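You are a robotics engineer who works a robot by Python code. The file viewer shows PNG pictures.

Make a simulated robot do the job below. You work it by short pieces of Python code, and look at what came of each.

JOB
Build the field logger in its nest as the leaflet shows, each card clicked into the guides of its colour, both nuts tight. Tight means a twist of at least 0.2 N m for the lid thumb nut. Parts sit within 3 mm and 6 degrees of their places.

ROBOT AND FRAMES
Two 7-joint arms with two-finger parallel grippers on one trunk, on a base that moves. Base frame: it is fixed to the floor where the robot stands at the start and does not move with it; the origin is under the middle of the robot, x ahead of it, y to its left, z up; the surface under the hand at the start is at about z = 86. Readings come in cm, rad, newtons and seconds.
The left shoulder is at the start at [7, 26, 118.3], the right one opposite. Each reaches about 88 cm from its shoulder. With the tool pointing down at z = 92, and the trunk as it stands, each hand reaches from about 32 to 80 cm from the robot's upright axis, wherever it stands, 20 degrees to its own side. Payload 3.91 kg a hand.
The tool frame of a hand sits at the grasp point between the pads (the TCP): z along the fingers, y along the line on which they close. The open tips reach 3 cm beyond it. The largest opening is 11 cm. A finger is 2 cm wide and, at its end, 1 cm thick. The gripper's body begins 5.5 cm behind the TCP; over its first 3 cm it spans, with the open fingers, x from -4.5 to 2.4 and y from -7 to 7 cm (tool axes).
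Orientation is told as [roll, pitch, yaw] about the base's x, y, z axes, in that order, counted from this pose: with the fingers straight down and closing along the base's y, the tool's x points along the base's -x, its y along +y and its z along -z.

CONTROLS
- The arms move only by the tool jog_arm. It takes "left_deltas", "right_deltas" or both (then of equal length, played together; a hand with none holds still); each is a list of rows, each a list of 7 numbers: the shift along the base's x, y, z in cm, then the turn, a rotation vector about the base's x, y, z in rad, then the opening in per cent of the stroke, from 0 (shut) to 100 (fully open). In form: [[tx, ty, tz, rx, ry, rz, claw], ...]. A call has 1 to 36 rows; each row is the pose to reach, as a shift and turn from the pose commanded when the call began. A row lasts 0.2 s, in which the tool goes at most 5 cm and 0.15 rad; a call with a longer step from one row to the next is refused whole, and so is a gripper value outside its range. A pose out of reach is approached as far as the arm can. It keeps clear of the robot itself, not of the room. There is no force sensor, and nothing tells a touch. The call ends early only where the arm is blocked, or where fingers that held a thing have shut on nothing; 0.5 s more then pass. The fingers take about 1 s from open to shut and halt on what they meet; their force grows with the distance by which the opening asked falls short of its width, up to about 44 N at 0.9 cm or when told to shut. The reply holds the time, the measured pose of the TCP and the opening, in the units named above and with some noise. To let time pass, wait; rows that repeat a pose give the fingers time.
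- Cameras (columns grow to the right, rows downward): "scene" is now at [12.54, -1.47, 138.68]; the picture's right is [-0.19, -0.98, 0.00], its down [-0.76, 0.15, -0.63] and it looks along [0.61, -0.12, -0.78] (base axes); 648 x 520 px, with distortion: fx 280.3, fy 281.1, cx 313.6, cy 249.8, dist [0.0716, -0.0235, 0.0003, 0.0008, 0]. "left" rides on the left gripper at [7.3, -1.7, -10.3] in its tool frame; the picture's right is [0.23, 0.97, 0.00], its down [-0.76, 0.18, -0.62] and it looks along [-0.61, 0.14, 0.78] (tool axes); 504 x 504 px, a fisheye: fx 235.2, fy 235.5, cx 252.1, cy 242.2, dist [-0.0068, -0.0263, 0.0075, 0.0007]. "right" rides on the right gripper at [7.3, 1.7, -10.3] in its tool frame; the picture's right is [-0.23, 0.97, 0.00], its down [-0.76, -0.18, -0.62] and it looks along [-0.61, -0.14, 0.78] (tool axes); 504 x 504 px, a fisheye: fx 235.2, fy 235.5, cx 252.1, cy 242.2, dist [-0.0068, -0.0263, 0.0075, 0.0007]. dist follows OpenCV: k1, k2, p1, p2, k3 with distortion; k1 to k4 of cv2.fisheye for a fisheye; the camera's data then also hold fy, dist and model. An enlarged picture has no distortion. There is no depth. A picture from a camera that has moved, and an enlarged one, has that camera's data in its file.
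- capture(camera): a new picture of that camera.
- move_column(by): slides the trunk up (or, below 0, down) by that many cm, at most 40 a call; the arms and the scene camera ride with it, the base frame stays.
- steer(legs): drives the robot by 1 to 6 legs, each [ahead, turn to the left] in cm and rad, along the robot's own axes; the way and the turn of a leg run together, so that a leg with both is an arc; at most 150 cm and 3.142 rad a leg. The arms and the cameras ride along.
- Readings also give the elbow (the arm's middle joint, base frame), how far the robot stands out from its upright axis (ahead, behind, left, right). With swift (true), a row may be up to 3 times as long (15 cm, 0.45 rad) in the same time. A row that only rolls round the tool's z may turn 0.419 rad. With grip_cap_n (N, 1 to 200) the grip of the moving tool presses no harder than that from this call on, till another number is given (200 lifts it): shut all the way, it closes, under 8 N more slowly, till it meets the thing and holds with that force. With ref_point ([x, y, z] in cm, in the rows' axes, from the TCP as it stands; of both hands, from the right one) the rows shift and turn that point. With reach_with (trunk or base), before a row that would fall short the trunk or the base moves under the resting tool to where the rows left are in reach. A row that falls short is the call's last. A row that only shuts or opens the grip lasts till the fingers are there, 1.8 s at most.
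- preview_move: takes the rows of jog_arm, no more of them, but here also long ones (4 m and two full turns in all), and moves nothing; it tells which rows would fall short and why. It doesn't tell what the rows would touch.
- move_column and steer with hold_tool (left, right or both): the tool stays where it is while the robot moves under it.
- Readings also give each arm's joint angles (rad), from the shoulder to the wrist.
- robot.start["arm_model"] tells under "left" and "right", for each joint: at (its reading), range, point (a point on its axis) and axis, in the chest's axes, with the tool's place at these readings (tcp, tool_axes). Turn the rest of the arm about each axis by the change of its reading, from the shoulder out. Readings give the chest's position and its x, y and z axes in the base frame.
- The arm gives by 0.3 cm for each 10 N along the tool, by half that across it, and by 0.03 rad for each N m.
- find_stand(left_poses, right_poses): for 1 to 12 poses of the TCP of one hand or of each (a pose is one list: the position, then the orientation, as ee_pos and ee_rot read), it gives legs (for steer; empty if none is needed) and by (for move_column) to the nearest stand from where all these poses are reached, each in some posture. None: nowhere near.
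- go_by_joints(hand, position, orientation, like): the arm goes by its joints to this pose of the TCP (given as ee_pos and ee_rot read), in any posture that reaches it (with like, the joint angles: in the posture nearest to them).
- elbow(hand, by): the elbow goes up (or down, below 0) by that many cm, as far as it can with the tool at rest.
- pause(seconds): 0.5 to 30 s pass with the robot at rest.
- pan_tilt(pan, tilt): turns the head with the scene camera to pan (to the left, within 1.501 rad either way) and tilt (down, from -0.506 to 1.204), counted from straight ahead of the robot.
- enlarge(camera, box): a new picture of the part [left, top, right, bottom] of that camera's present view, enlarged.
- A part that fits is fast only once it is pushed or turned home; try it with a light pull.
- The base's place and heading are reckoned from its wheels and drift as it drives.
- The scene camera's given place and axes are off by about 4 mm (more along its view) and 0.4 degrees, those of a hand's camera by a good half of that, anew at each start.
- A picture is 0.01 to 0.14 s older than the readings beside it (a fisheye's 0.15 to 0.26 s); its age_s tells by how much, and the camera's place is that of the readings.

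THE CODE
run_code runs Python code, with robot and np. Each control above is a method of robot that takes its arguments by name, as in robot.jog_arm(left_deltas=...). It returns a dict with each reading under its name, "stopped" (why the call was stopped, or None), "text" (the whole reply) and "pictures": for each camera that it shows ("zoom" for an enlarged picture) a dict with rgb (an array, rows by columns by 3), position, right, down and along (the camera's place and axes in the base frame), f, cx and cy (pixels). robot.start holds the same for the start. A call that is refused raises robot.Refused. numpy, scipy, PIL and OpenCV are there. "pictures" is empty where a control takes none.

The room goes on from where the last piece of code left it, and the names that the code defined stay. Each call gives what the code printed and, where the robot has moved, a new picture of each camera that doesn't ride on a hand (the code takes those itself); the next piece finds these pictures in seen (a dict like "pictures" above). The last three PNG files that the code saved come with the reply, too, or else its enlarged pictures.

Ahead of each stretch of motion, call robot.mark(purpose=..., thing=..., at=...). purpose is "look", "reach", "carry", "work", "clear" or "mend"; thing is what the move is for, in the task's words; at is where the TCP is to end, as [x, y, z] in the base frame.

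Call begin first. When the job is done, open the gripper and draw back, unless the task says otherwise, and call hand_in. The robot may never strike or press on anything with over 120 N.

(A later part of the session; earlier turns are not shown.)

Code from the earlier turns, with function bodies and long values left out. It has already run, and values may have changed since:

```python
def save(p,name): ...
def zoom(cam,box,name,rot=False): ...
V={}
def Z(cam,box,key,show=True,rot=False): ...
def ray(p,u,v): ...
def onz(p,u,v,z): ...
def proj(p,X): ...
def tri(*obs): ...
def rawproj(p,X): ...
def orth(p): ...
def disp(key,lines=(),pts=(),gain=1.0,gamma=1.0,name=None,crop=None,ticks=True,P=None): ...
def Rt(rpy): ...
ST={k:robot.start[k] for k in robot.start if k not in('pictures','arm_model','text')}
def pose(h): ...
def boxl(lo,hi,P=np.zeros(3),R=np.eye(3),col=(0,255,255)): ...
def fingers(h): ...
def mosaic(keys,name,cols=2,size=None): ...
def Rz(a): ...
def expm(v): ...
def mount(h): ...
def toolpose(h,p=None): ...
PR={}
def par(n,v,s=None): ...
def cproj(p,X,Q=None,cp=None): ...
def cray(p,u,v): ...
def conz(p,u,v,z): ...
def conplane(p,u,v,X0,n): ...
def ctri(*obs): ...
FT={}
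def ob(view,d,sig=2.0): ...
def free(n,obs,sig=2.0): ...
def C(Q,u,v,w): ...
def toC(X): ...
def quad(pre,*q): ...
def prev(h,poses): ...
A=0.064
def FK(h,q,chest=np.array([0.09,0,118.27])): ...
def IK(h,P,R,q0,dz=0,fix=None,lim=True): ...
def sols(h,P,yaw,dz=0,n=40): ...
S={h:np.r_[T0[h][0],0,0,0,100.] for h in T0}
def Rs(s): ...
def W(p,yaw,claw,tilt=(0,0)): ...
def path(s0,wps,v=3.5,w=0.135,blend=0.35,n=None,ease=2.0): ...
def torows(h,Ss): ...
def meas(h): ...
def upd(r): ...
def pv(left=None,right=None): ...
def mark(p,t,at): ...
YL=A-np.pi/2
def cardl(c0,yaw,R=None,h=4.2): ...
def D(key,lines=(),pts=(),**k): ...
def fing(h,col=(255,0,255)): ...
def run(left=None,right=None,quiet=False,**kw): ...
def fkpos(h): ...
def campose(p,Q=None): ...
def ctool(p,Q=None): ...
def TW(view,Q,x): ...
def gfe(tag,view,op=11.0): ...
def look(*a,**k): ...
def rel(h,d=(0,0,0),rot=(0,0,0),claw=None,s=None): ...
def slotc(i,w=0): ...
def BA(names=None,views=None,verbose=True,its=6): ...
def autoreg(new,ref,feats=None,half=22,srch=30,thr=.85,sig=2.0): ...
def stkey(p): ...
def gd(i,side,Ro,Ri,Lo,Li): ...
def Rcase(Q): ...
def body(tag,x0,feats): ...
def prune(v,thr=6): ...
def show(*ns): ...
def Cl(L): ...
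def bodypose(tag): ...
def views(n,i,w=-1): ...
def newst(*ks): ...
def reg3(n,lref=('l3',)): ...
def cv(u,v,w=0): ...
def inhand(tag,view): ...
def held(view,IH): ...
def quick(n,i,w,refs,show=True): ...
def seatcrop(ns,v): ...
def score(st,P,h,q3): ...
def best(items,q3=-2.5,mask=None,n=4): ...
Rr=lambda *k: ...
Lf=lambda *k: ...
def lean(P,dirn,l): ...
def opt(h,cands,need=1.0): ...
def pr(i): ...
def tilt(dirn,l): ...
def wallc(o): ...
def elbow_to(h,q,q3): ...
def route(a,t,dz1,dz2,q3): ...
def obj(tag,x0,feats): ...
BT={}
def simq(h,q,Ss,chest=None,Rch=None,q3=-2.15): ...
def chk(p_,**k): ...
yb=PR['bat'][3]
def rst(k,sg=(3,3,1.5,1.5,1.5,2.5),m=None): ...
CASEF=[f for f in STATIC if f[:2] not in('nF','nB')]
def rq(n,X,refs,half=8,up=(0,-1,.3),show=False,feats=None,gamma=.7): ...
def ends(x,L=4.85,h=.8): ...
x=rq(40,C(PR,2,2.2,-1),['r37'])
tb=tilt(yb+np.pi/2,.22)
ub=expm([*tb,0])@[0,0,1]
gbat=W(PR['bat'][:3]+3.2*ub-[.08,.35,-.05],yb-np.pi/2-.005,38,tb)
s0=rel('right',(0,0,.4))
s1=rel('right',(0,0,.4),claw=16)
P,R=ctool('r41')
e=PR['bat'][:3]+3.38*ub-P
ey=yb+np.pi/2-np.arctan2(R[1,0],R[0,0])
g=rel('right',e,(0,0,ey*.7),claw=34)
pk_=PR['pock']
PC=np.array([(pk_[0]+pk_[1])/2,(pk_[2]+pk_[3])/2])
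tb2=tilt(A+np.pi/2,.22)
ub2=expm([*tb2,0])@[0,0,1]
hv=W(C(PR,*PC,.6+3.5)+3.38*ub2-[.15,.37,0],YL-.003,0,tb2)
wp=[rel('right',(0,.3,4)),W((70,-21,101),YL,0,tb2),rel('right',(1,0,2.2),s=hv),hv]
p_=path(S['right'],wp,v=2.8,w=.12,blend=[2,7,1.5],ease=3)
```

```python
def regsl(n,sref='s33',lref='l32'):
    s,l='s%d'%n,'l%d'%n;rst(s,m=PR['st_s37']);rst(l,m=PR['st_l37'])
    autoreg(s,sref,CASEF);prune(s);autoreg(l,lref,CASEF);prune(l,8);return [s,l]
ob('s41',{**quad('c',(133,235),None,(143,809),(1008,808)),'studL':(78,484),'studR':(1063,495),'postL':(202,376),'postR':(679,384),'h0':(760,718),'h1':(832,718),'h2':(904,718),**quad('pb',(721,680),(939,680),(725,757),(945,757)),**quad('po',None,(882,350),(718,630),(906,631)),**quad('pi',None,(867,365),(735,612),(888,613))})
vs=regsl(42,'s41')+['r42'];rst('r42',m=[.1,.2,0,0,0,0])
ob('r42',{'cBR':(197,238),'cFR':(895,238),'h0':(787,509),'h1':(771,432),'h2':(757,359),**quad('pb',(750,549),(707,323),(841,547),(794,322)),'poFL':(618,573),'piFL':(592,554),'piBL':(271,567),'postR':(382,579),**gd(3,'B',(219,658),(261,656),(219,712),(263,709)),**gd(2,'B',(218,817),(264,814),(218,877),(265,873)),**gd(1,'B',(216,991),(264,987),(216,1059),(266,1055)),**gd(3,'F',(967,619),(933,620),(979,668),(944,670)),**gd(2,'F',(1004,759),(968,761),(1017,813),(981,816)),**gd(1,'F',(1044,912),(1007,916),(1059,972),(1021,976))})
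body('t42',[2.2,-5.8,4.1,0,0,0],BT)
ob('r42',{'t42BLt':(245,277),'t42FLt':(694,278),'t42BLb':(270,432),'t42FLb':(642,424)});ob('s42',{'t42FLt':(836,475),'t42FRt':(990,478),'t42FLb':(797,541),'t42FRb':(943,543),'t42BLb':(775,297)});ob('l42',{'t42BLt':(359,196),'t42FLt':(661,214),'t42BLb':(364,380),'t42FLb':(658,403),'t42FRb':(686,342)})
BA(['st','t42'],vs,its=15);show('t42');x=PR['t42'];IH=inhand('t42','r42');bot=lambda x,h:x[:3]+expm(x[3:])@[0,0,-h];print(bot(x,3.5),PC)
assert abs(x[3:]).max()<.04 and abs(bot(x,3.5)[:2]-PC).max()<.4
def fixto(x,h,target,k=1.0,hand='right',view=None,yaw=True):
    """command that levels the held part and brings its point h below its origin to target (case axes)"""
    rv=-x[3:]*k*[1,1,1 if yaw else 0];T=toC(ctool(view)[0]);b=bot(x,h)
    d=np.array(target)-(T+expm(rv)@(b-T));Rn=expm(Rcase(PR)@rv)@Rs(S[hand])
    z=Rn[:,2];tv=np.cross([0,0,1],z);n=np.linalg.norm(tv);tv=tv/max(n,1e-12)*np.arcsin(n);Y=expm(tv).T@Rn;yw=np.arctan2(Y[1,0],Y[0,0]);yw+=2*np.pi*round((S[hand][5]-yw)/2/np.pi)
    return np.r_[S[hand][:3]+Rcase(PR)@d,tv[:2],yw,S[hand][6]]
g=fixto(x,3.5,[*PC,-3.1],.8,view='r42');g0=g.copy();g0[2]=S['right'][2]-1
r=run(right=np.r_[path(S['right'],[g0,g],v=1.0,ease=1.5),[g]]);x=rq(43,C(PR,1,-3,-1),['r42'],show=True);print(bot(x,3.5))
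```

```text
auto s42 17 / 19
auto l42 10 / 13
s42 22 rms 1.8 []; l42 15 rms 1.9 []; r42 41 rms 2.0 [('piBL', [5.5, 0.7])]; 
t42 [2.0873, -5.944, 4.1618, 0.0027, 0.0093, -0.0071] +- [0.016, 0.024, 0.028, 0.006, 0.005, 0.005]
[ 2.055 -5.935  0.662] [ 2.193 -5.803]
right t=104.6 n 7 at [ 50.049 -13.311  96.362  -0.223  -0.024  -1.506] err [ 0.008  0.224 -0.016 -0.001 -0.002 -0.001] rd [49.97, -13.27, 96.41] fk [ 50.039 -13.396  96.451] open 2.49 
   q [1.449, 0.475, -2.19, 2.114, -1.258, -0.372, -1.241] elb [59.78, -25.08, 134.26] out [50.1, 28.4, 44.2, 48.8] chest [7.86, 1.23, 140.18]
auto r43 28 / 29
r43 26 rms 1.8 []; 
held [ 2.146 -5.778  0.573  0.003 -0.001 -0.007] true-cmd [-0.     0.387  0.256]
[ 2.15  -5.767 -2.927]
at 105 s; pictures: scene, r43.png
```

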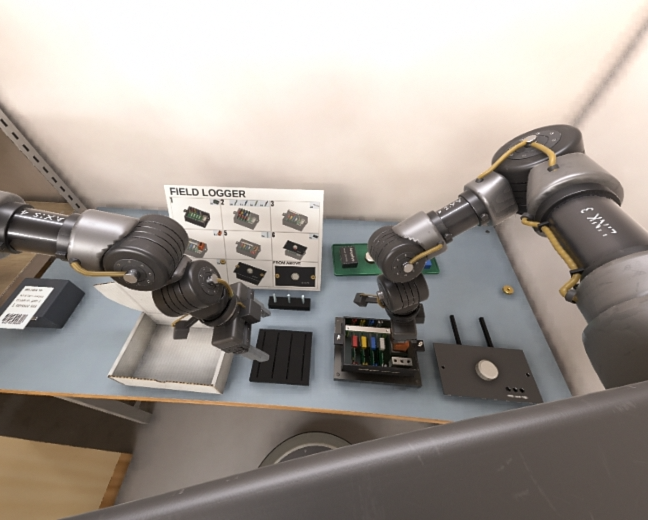

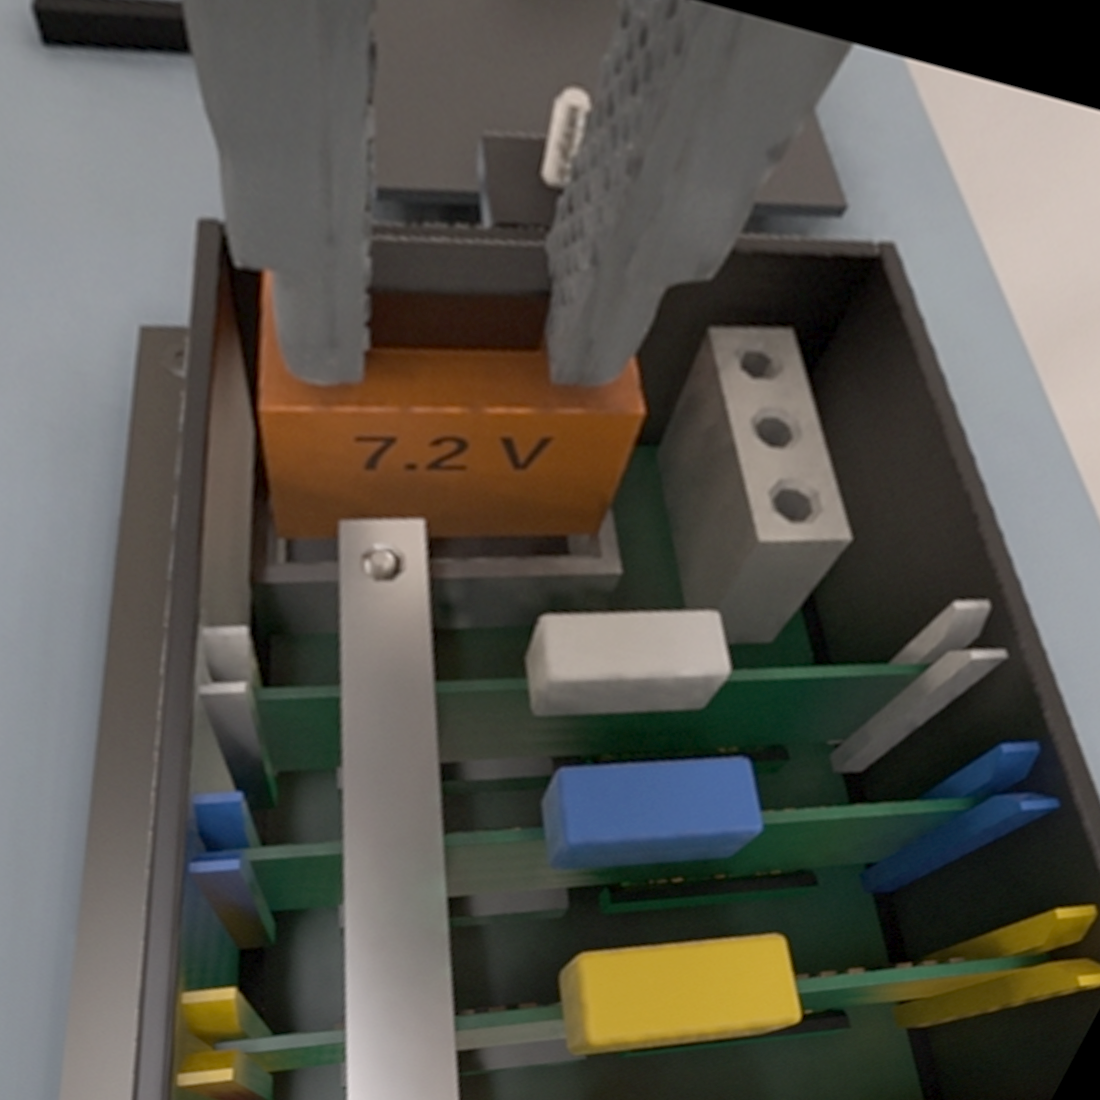

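```python
w0=x[2]
r=run(right=[rel('right',cv(.04,-.02,z),(0,0,.003)) for z in(-.2,-.5,-.85,-1.15)]);x=rq(44,C(PR,1,-3,-1),['r43']);print(bot(x,3.5))
assert abs(x[2]-(w0-1.15))<.3 and abs(x[3:5]).max()<.015
dz=-5.45-bot(x,3.5)[2]-.65;mark('work','battery',rel('right',(0,0,dz+.65)))
r=run(right=[rel('right',cv(.05*f,0,dz*f)) for f in(.2,.45,.65,.82,.94,1,1)]);x=rq(45,C(PR,1,-3,-1),['r44'],show=True);print(bot(x,3.5))
look('left',C(PR,1,-3,0),6,'l45',up=(0,0,1),N=900,gamma=.7)
```

```text
right t=105.7 n 4 at [ 50.055 -13.46   95.259  -0.225  -0.026  -1.5  ] err [-0.028  0.092  0.031 -0.004 -0.003  0.002] rd [50.0, -13.42, 95.29] fk [ 49.961 -13.441  95.265] open 2.49 
   q [1.422, 0.471, -2.196, 2.084, -1.244, -0.391, -1.271] elb [59.79, -25.01, 133.02] out [50.1, 28.4, 44.2, 48.7] chest [7.85, 1.2, 140.18]
auto r44 26 / 26
r44 17 rms 2.2 []; 
held [ 2.115 -5.86  -0.529 -0.001 -0.001 -0.001] true-cmd [-0.071  0.333  0.301]
[ 2.117 -5.863 -4.029]
right t=107.2 n 7 at [ 50.22  -13.354  94.231  -0.23   -0.023  -1.499] err [ 0.088  0.196  1.074 -0.009  0.     0.003] rd [50.03, -13.41, 94.25] fk [ 49.981 -13.362  94.3  ] open 2.49 
   q [1.398, 0.469, -2.196, 2.042, -1.232, -0.394, -1.306] elb [59.6, -24.5, 132.51] out [49.8, 28.4, 44.4, 48.5] chest [7.52, 1.3, 140.21]
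auto r45 17 / 17
r45 17 rms 2.5 [('pbBR', [-5.2, -1.6])]; 
held [ 2.208 -5.814 -1.827 -0.006  0.    -0.003] true-cmd [-0.027  0.399  1.07 ]
[ 2.207 -5.833 -5.327]
at 107 s; pictures: scene, r45.png, l45.png
```

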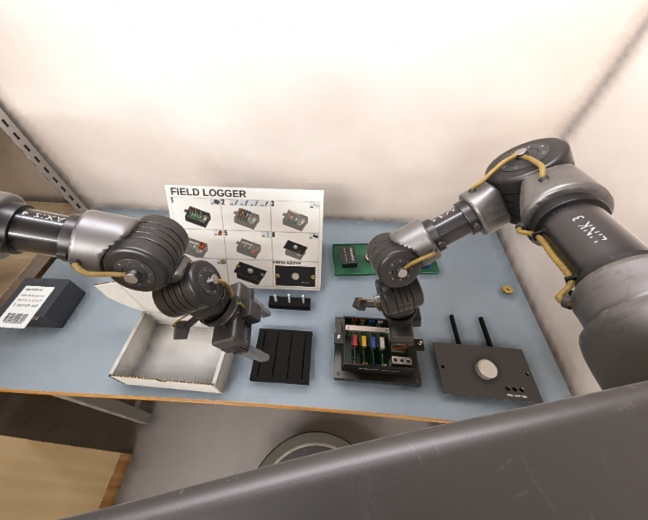

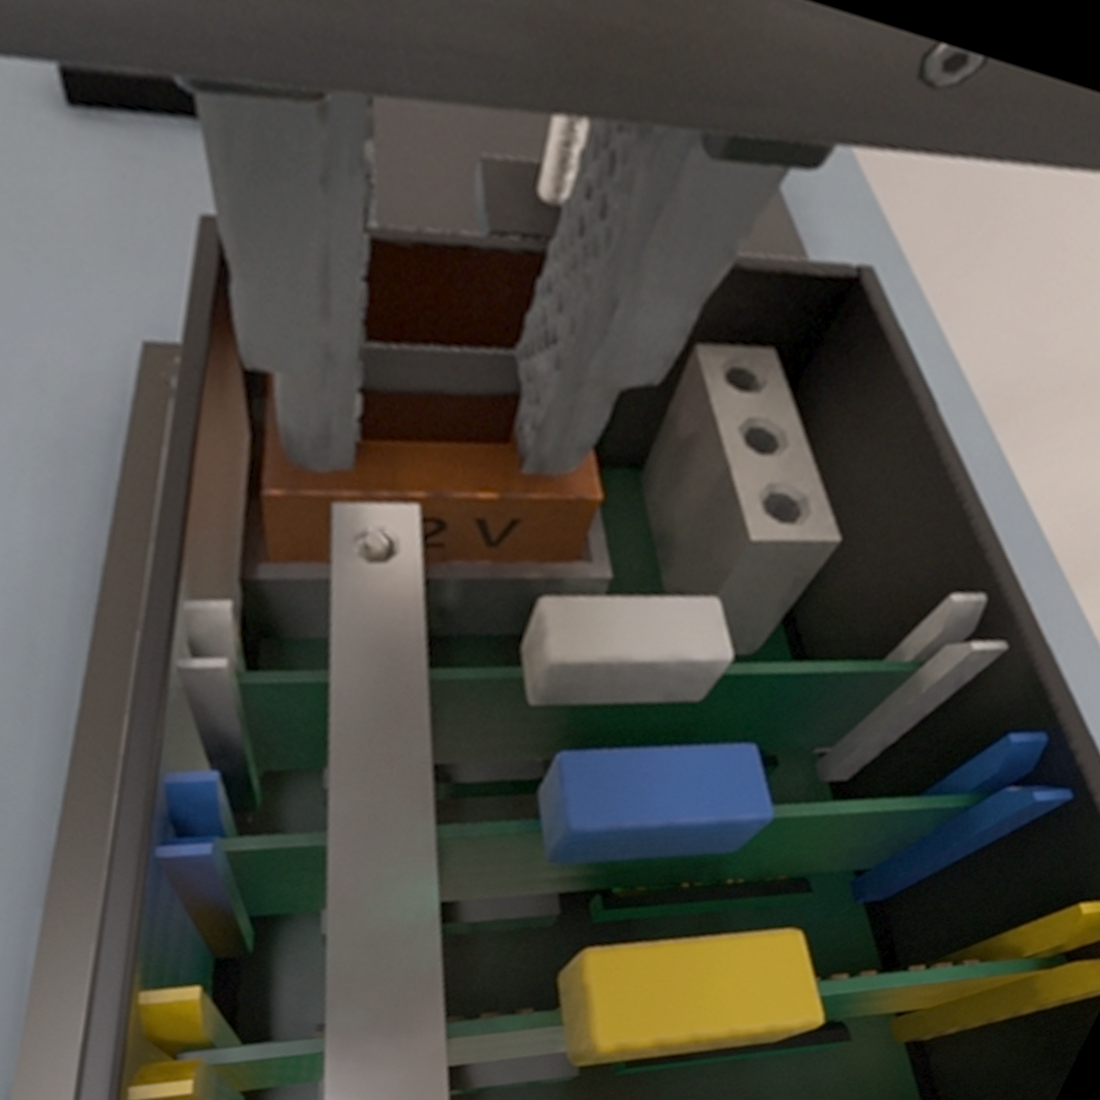

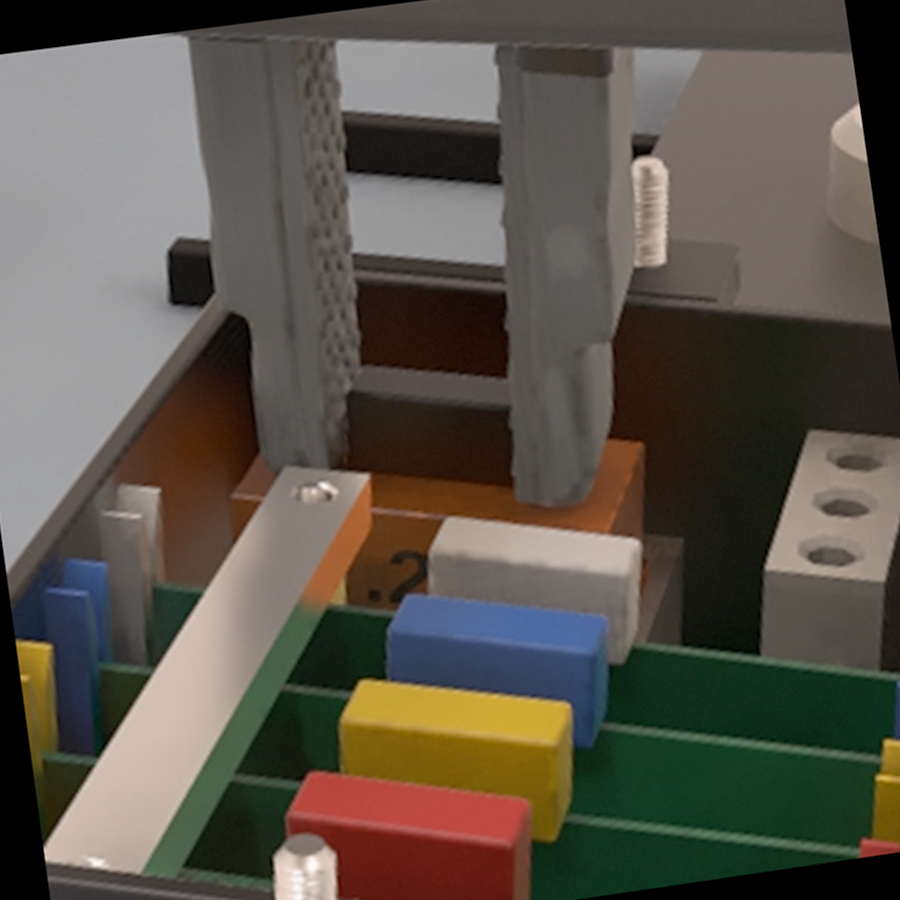

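```python
OFF=np.array([.05,.37,.08]);PO=cv(0,.35,1.7)
def gpipe(n):return W(PR['p_p%dtop'%n]+PO-OFF,YL-.003,22)
def holec(i):return np.array([PR['hole'][0],PR['hole'][1]-i*PR['hole'][2]])
hh=W(C(PR,*holec(2),6.3)+PO-OFF,YL,0)
pv(right=[rel('right',(0,0,7)),rel('right',(0,0,6),s=gpipe(1)),gpipe(1),rel('right',(0,0,7),s=gpipe(1)),rel('right',(0,0,.5),s=hh),rel('right',(0,0,-6),s=hh)])
g=gpipe(3);hv=rel('right',(0,0,1.9),s=g)
s0=rel('right',(0,0,.8));s1=rel('right',(0,0,.9),claw=31)
p_=np.r_[[rel('right',(0,0,.45)),s0,s1],path(s1,[rel('right',(0,0,6.2),claw=31),rel('right',(0,0,5.6),s=g),hv],v=3,blend=[2.5,2],ease=3),[hv]]
assert chk(p_)>3
mark('clear','battery',s1);r=run(right=p_[:3],quiet=True)
mark('reach','light pipe',g);r=run(right=p_[3:])
def pviews(n,i):
    X=PR['p_p%dtop'%i]+[0,0,-1]
    look('right',X,6,'r%d'%n,up=(0,-1,0.3),N=1000,gamma=.7)
    look('scene',X,7,'s%d'%n,up=(0,0,1),N=800,gamma=.7)
    look('left',X,6,'l%d'%n,up=(0,0,1),N=800,gamma=.7)
pviews(46,3)
```

```text
every row is in reach
n 19 wall 19.4 q [ 1.4   0.07 -1.98  1.37 -1.12 -0.09 -1.57] q2min 0.07 q4 1.37..2.14 q5min -1.32 err 0.000
right t=111.8 n 16 at [57.718 11.869 95.478 -0.007 -0.002 -1.504] err [-0.003  0.083 -0.06  -0.007 -0.002  0.006] rd [57.61, 11.9, 95.42] fk [57.517 11.861 95.547] open 2.51 
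   q [1.419, 0.052, -2.019, 1.384, -1.101, -0.07, -1.538] elb [57.77, -8.71, 133.03] out [56.6, 28.4, 44.3, 33.1] chest [7.71, 1.22, 140.13]
at 112 s; pictures: scene, r46.png, s46.png, l46.png
```

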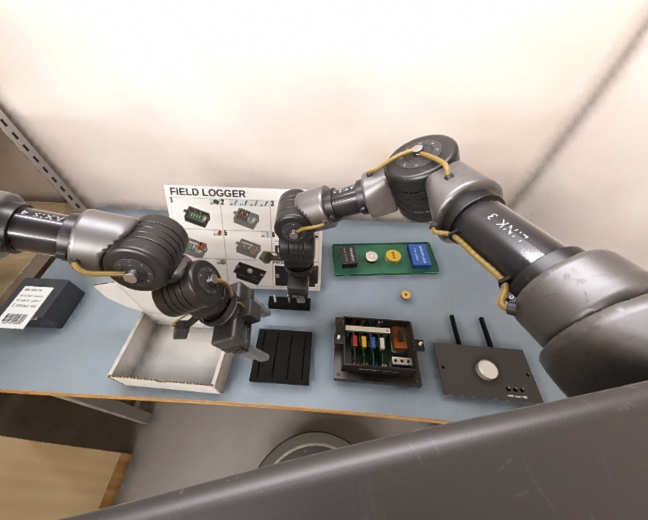

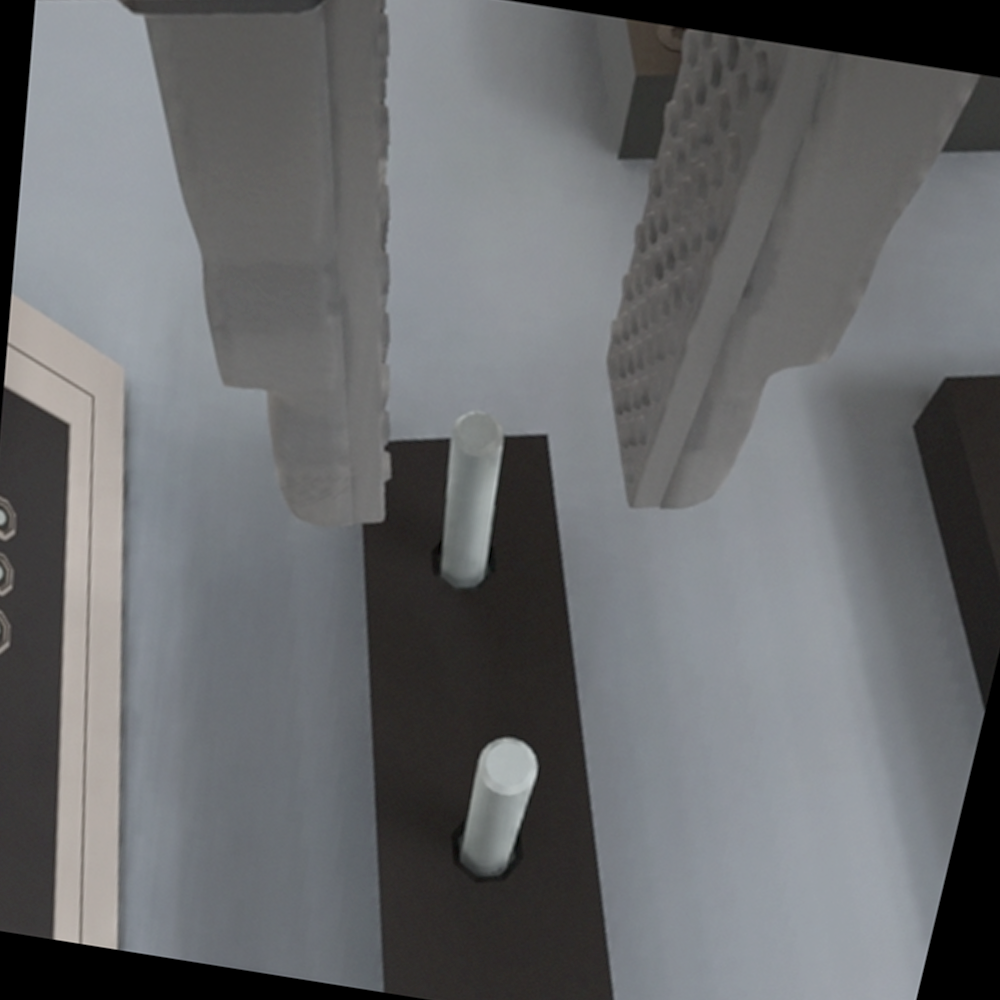

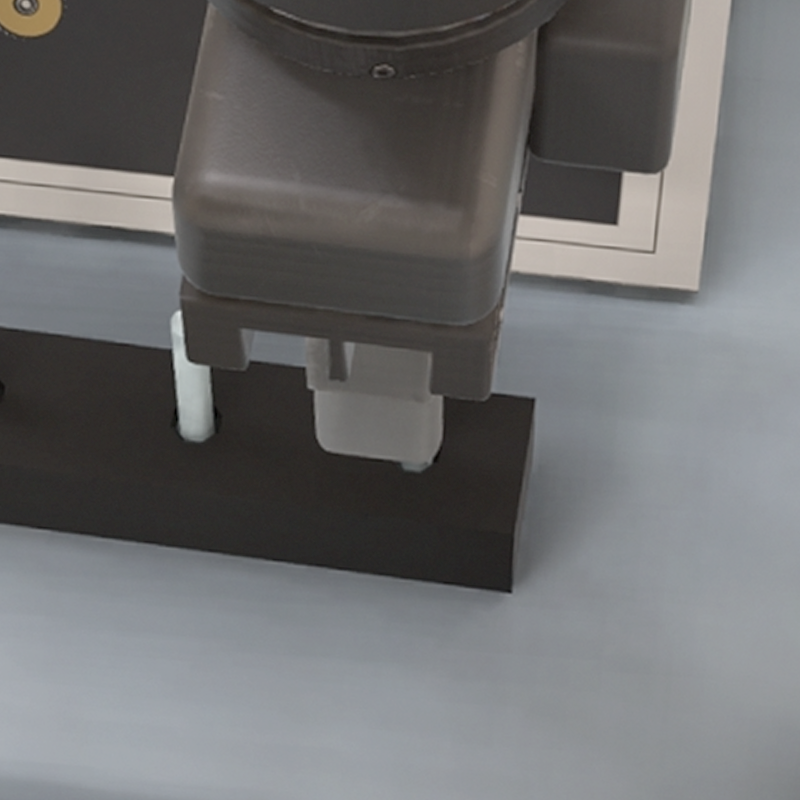

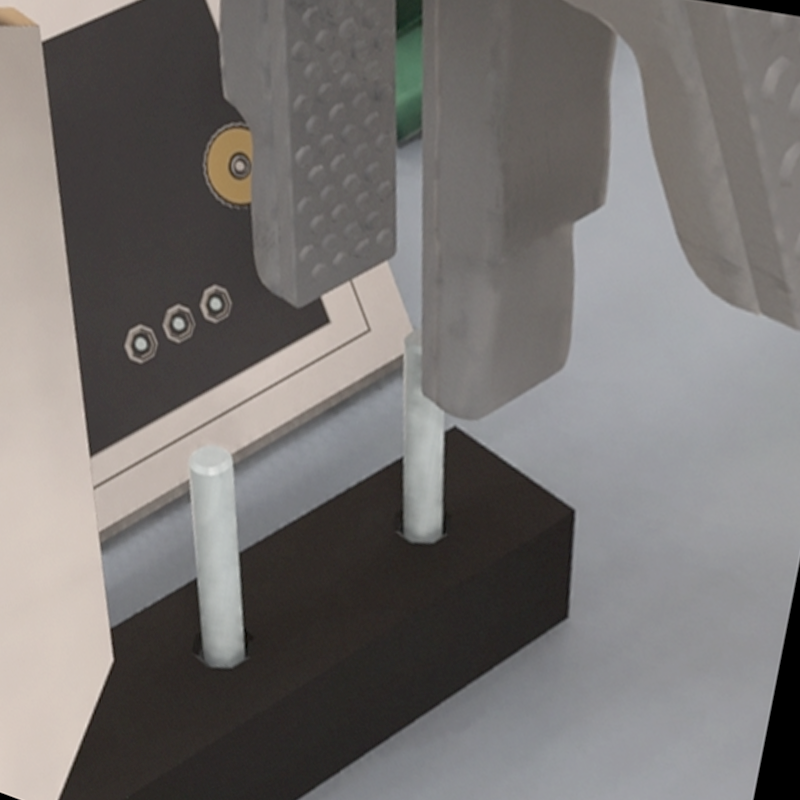

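```python
rst('r46',m=[.03,.1,.1,0,0,0])
ob('r46',{'p3top':(477,434),'p3h':(463,560),'p2top':(509,765),'p2h':(488,851),'prFRt':(547,435)},3)
BA(['st'],['r46'],its=15);show('st_r46')
P,R=ctool('r46');print(P,P-S['right'][:3]);print(R)
print('pipe top in tool',R.T@(PR['p_p3top']-P), 'h',R.T@(FT['p3h'](PR)-P))
print(PO,PR['p_p3top'],FT['p3h'](PR))
pviews(47,3)
```

```text
r46 5 rms 2.3 []; 
st_r46 [-0.1353, 0.3426, 0.0823, 0.0001, 0.0002, -0.0002] +- [0.024, 0.036, 0.073, 0.003, 0.003, 0.004]
[57.582 12.212 95.56 ] [-0.138  0.425  0.022]
[[-0.066  0.998  0.001]
 [ 0.998  0.066 -0.007]
 [-0.007  0.001 -1.   ]]
pipe top in tool [-0.394  0.18   3.545] h [-0.372  0.176  7.18 ]
[-0.023  0.349  1.7  ] [57.793 11.807 92.018] [57.793 11.805 88.383]
at 112 s; pictures: r47.png, s47.png, l47.png
```

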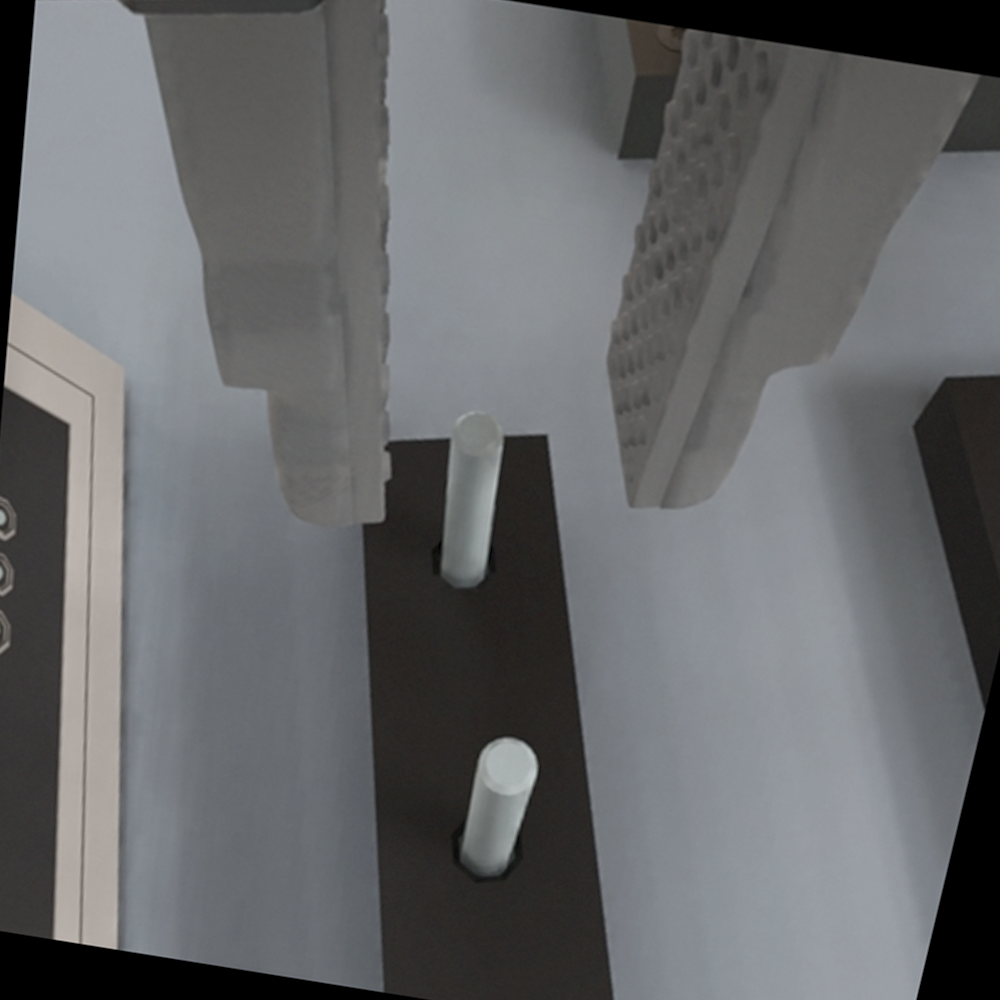

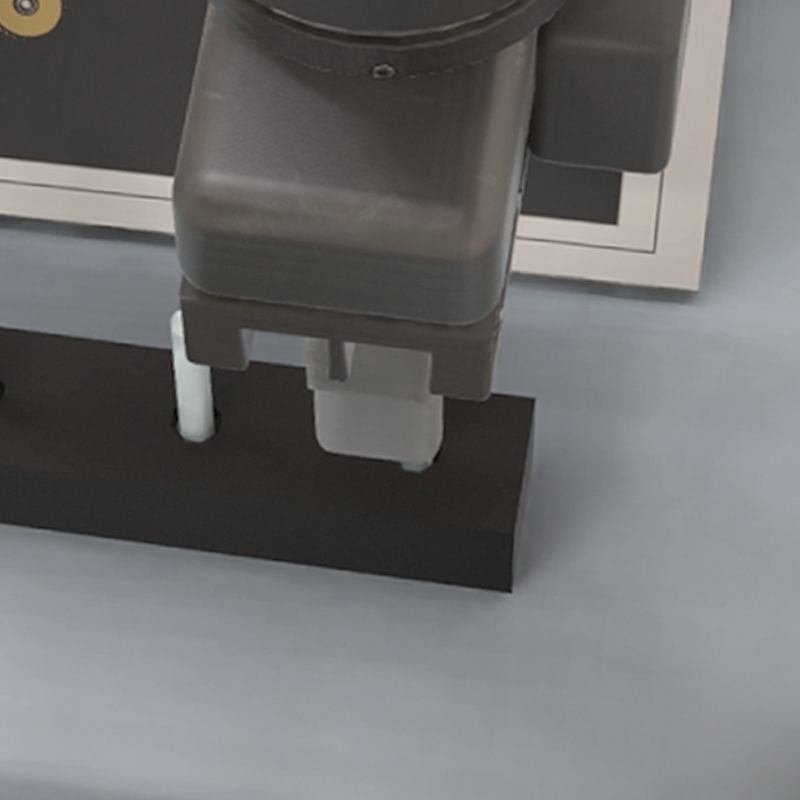

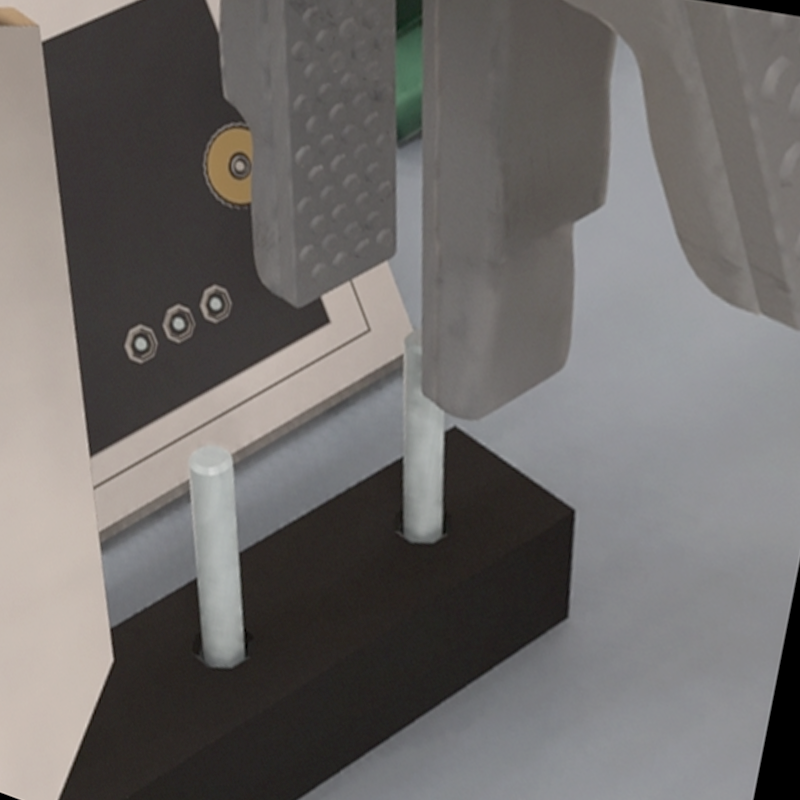

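```python
P,R=ctool('r46')
o=ST['right_opening']/2;print(ST['right_opening'])
for uv in [(385,521),(630,507)]:
    X=conplane('r46' if False else V['r46'],*uv,P+R@[0,0,3],R[:,2]);print(R.T@(X-P))
    X=conplane(V['r46'],*uv,P+R@[1,0,3],R[:,0]);print(R.T@(X-P))
for k in ['IH']:print(IH)
```

```text
2.51
[0.952 1.33  3.   ]
[1.    1.332 2.901]
[ 0.928 -1.347  3.   ]
[ 1.    -1.314  2.851]
(array([-0.137, -0.004,  3.431]), array([[-0.008,  0.975, -0.222],
       [ 1.   ,  0.009,  0.005],
       [ 0.007, -0.222, -0.975]]))
at 112 s; pictures: none, as the robot has not moved
```

```python
g=rel('right',(0.17,-0.02,-1.85))
mark('reach','first light pipe',g[:3])
p=path(S['right'],[g],v=1.2,ease=1)
run(right=list(p)+[g],quiet=True)
run(right=[rel('right',claw=0)]*2,grip_cap_n=20)
pviews(48,3)
```

```text
right t=115.3 n 2 at [57.834 11.775 93.64  -0.001  0.001 -1.503] err [-0.056  0.008 -0.048 -0.001  0.001  0.006] rd [57.82, 11.81, 93.74] fk [57.685 11.756 93.722] open 0.47 
   q [1.386, 0.045, -2.037, 1.333, -1.072, -0.07, -1.576] elb [57.66, -8.61, 131.76] out [56.9, 28.4, 44.3, 33.0] chest [7.65, 1.26, 140.13]
at 115 s; pictures: scene, r48.png, s48.png, l48.png
```

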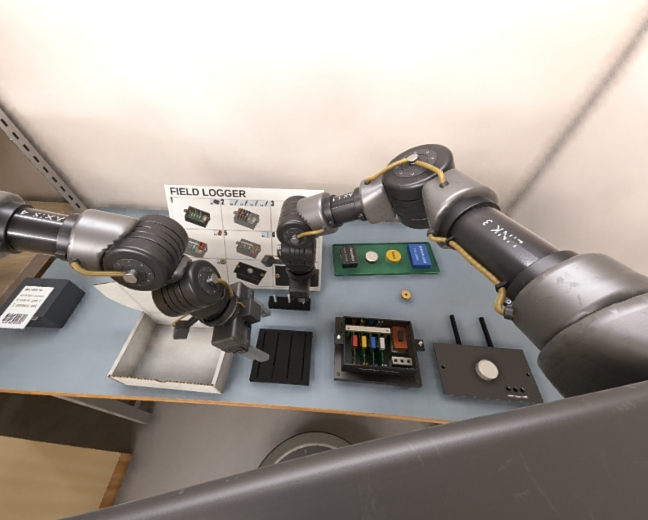

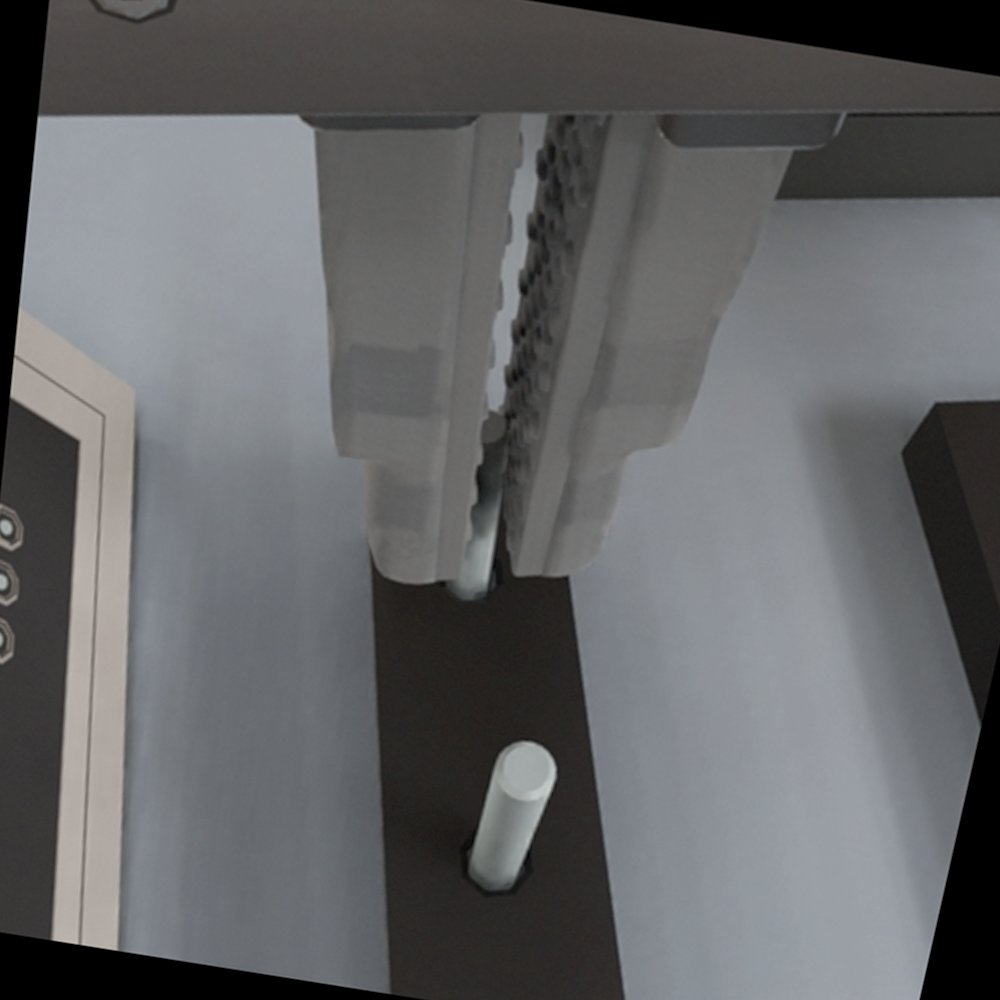

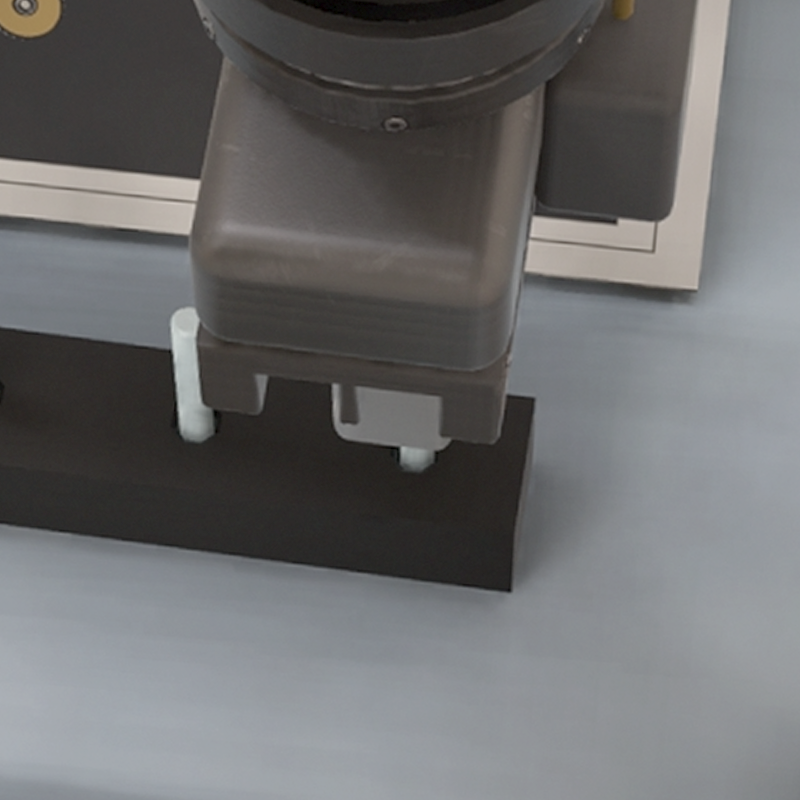

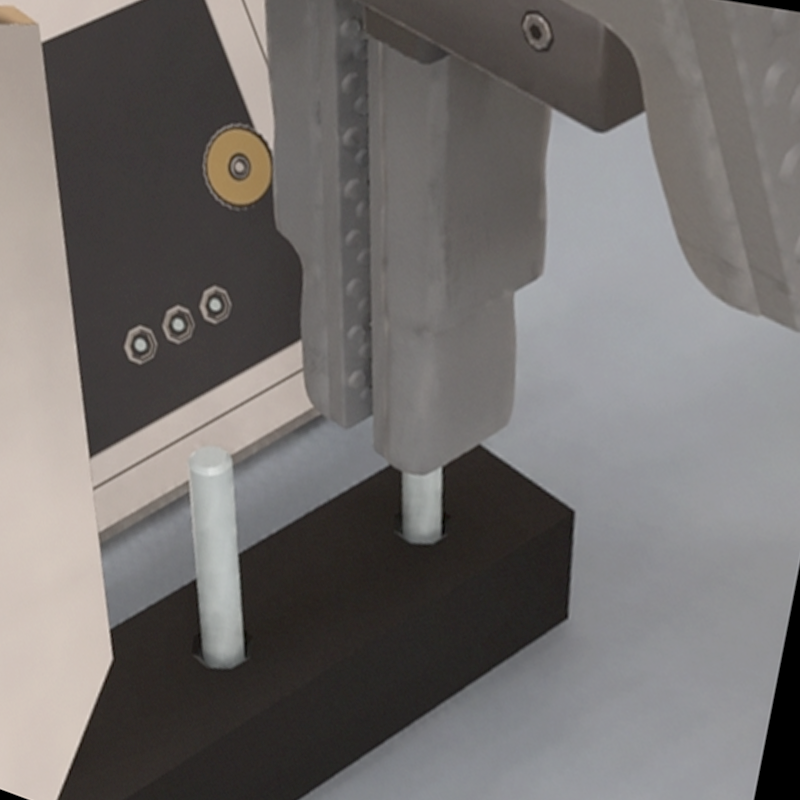

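```python
s0=S['right'].copy()
w1=rel('right',(0,0,8.4));w2=W((54.5,-5,102.2),YL,0);h=hh.copy();h[6]=0;w3=h.copy();w3[2]=102.0
p=path(s0,[w1,w2,w3,h],v=3.2,blend=[3.5,6,0.6])
print(np.round(p[:,:3],1));chk(p)
```

```text
[[ 57.9  11.8  94.5]
 [ 57.9  11.8  96.7]
 [ 57.9  11.6  99.8]
 [ 57.5   9.7 101.9]
 [ 56.9   6.7 102.1]
 [ 56.3   3.8 102.1]
 [ 55.7   0.8 102.2]
 [ 54.8  -2.2 102.2]
 [ 53.6  -4.9 102.2]
 [ 51.9  -7.5 102.1]
 [ 49.9  -9.8 102.1]
 [ 47.8 -12.  102.1]
 [ 45.7 -14.2 102. ]
 [ 44.4 -15.6 101.4]
 [ 44.4 -15.6 100.7]]
n 15 wall 12.0 q [ 1.46  0.71 -2.13  2.45 -1.21 -0.53 -1.22] q2min 0.05 q4 1.35..2.47 q5min -1.22 err 0.000
at 115 s; pictures: none, as the robot has not moved
```

```python
mark('carry','first light pipe',h[:3]-[0,0,6])
run(right=list(p)+[h])
Xh=C(PR,*holec(2),0.5)
look('right',C(PR,-1,-5,0),8,'r49',up=(0,-1,.3),N=1100,gamma=.7)
look('scene',C(PR,0,0,-1),11,'s49',up=(1,0,0),N=1100)
look('left',C(PR,0,0,0),9,'l49',up=(0,0,1),N=1100);
```

```text
right t=118.9 n 16 at [ 44.43  -15.713 100.674  -0.006  -0.001  -1.505] err [ 0.029 -0.071  0.011 -0.006 -0.001  0.001] rd [44.44, -15.72, 100.69] fk [ 44.408 -15.564 100.643] open 0.47 
   q [1.47, 0.693, -2.157, 2.454, -1.189, -0.543, -1.211] elb [58.52, -32.65, 135.4] out [50.1, 28.4, 44.3, 56.1] chest [7.86, 1.37, 140.19]
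at 119 s; pictures: scene, r49.png, s49.png, l49.png
```

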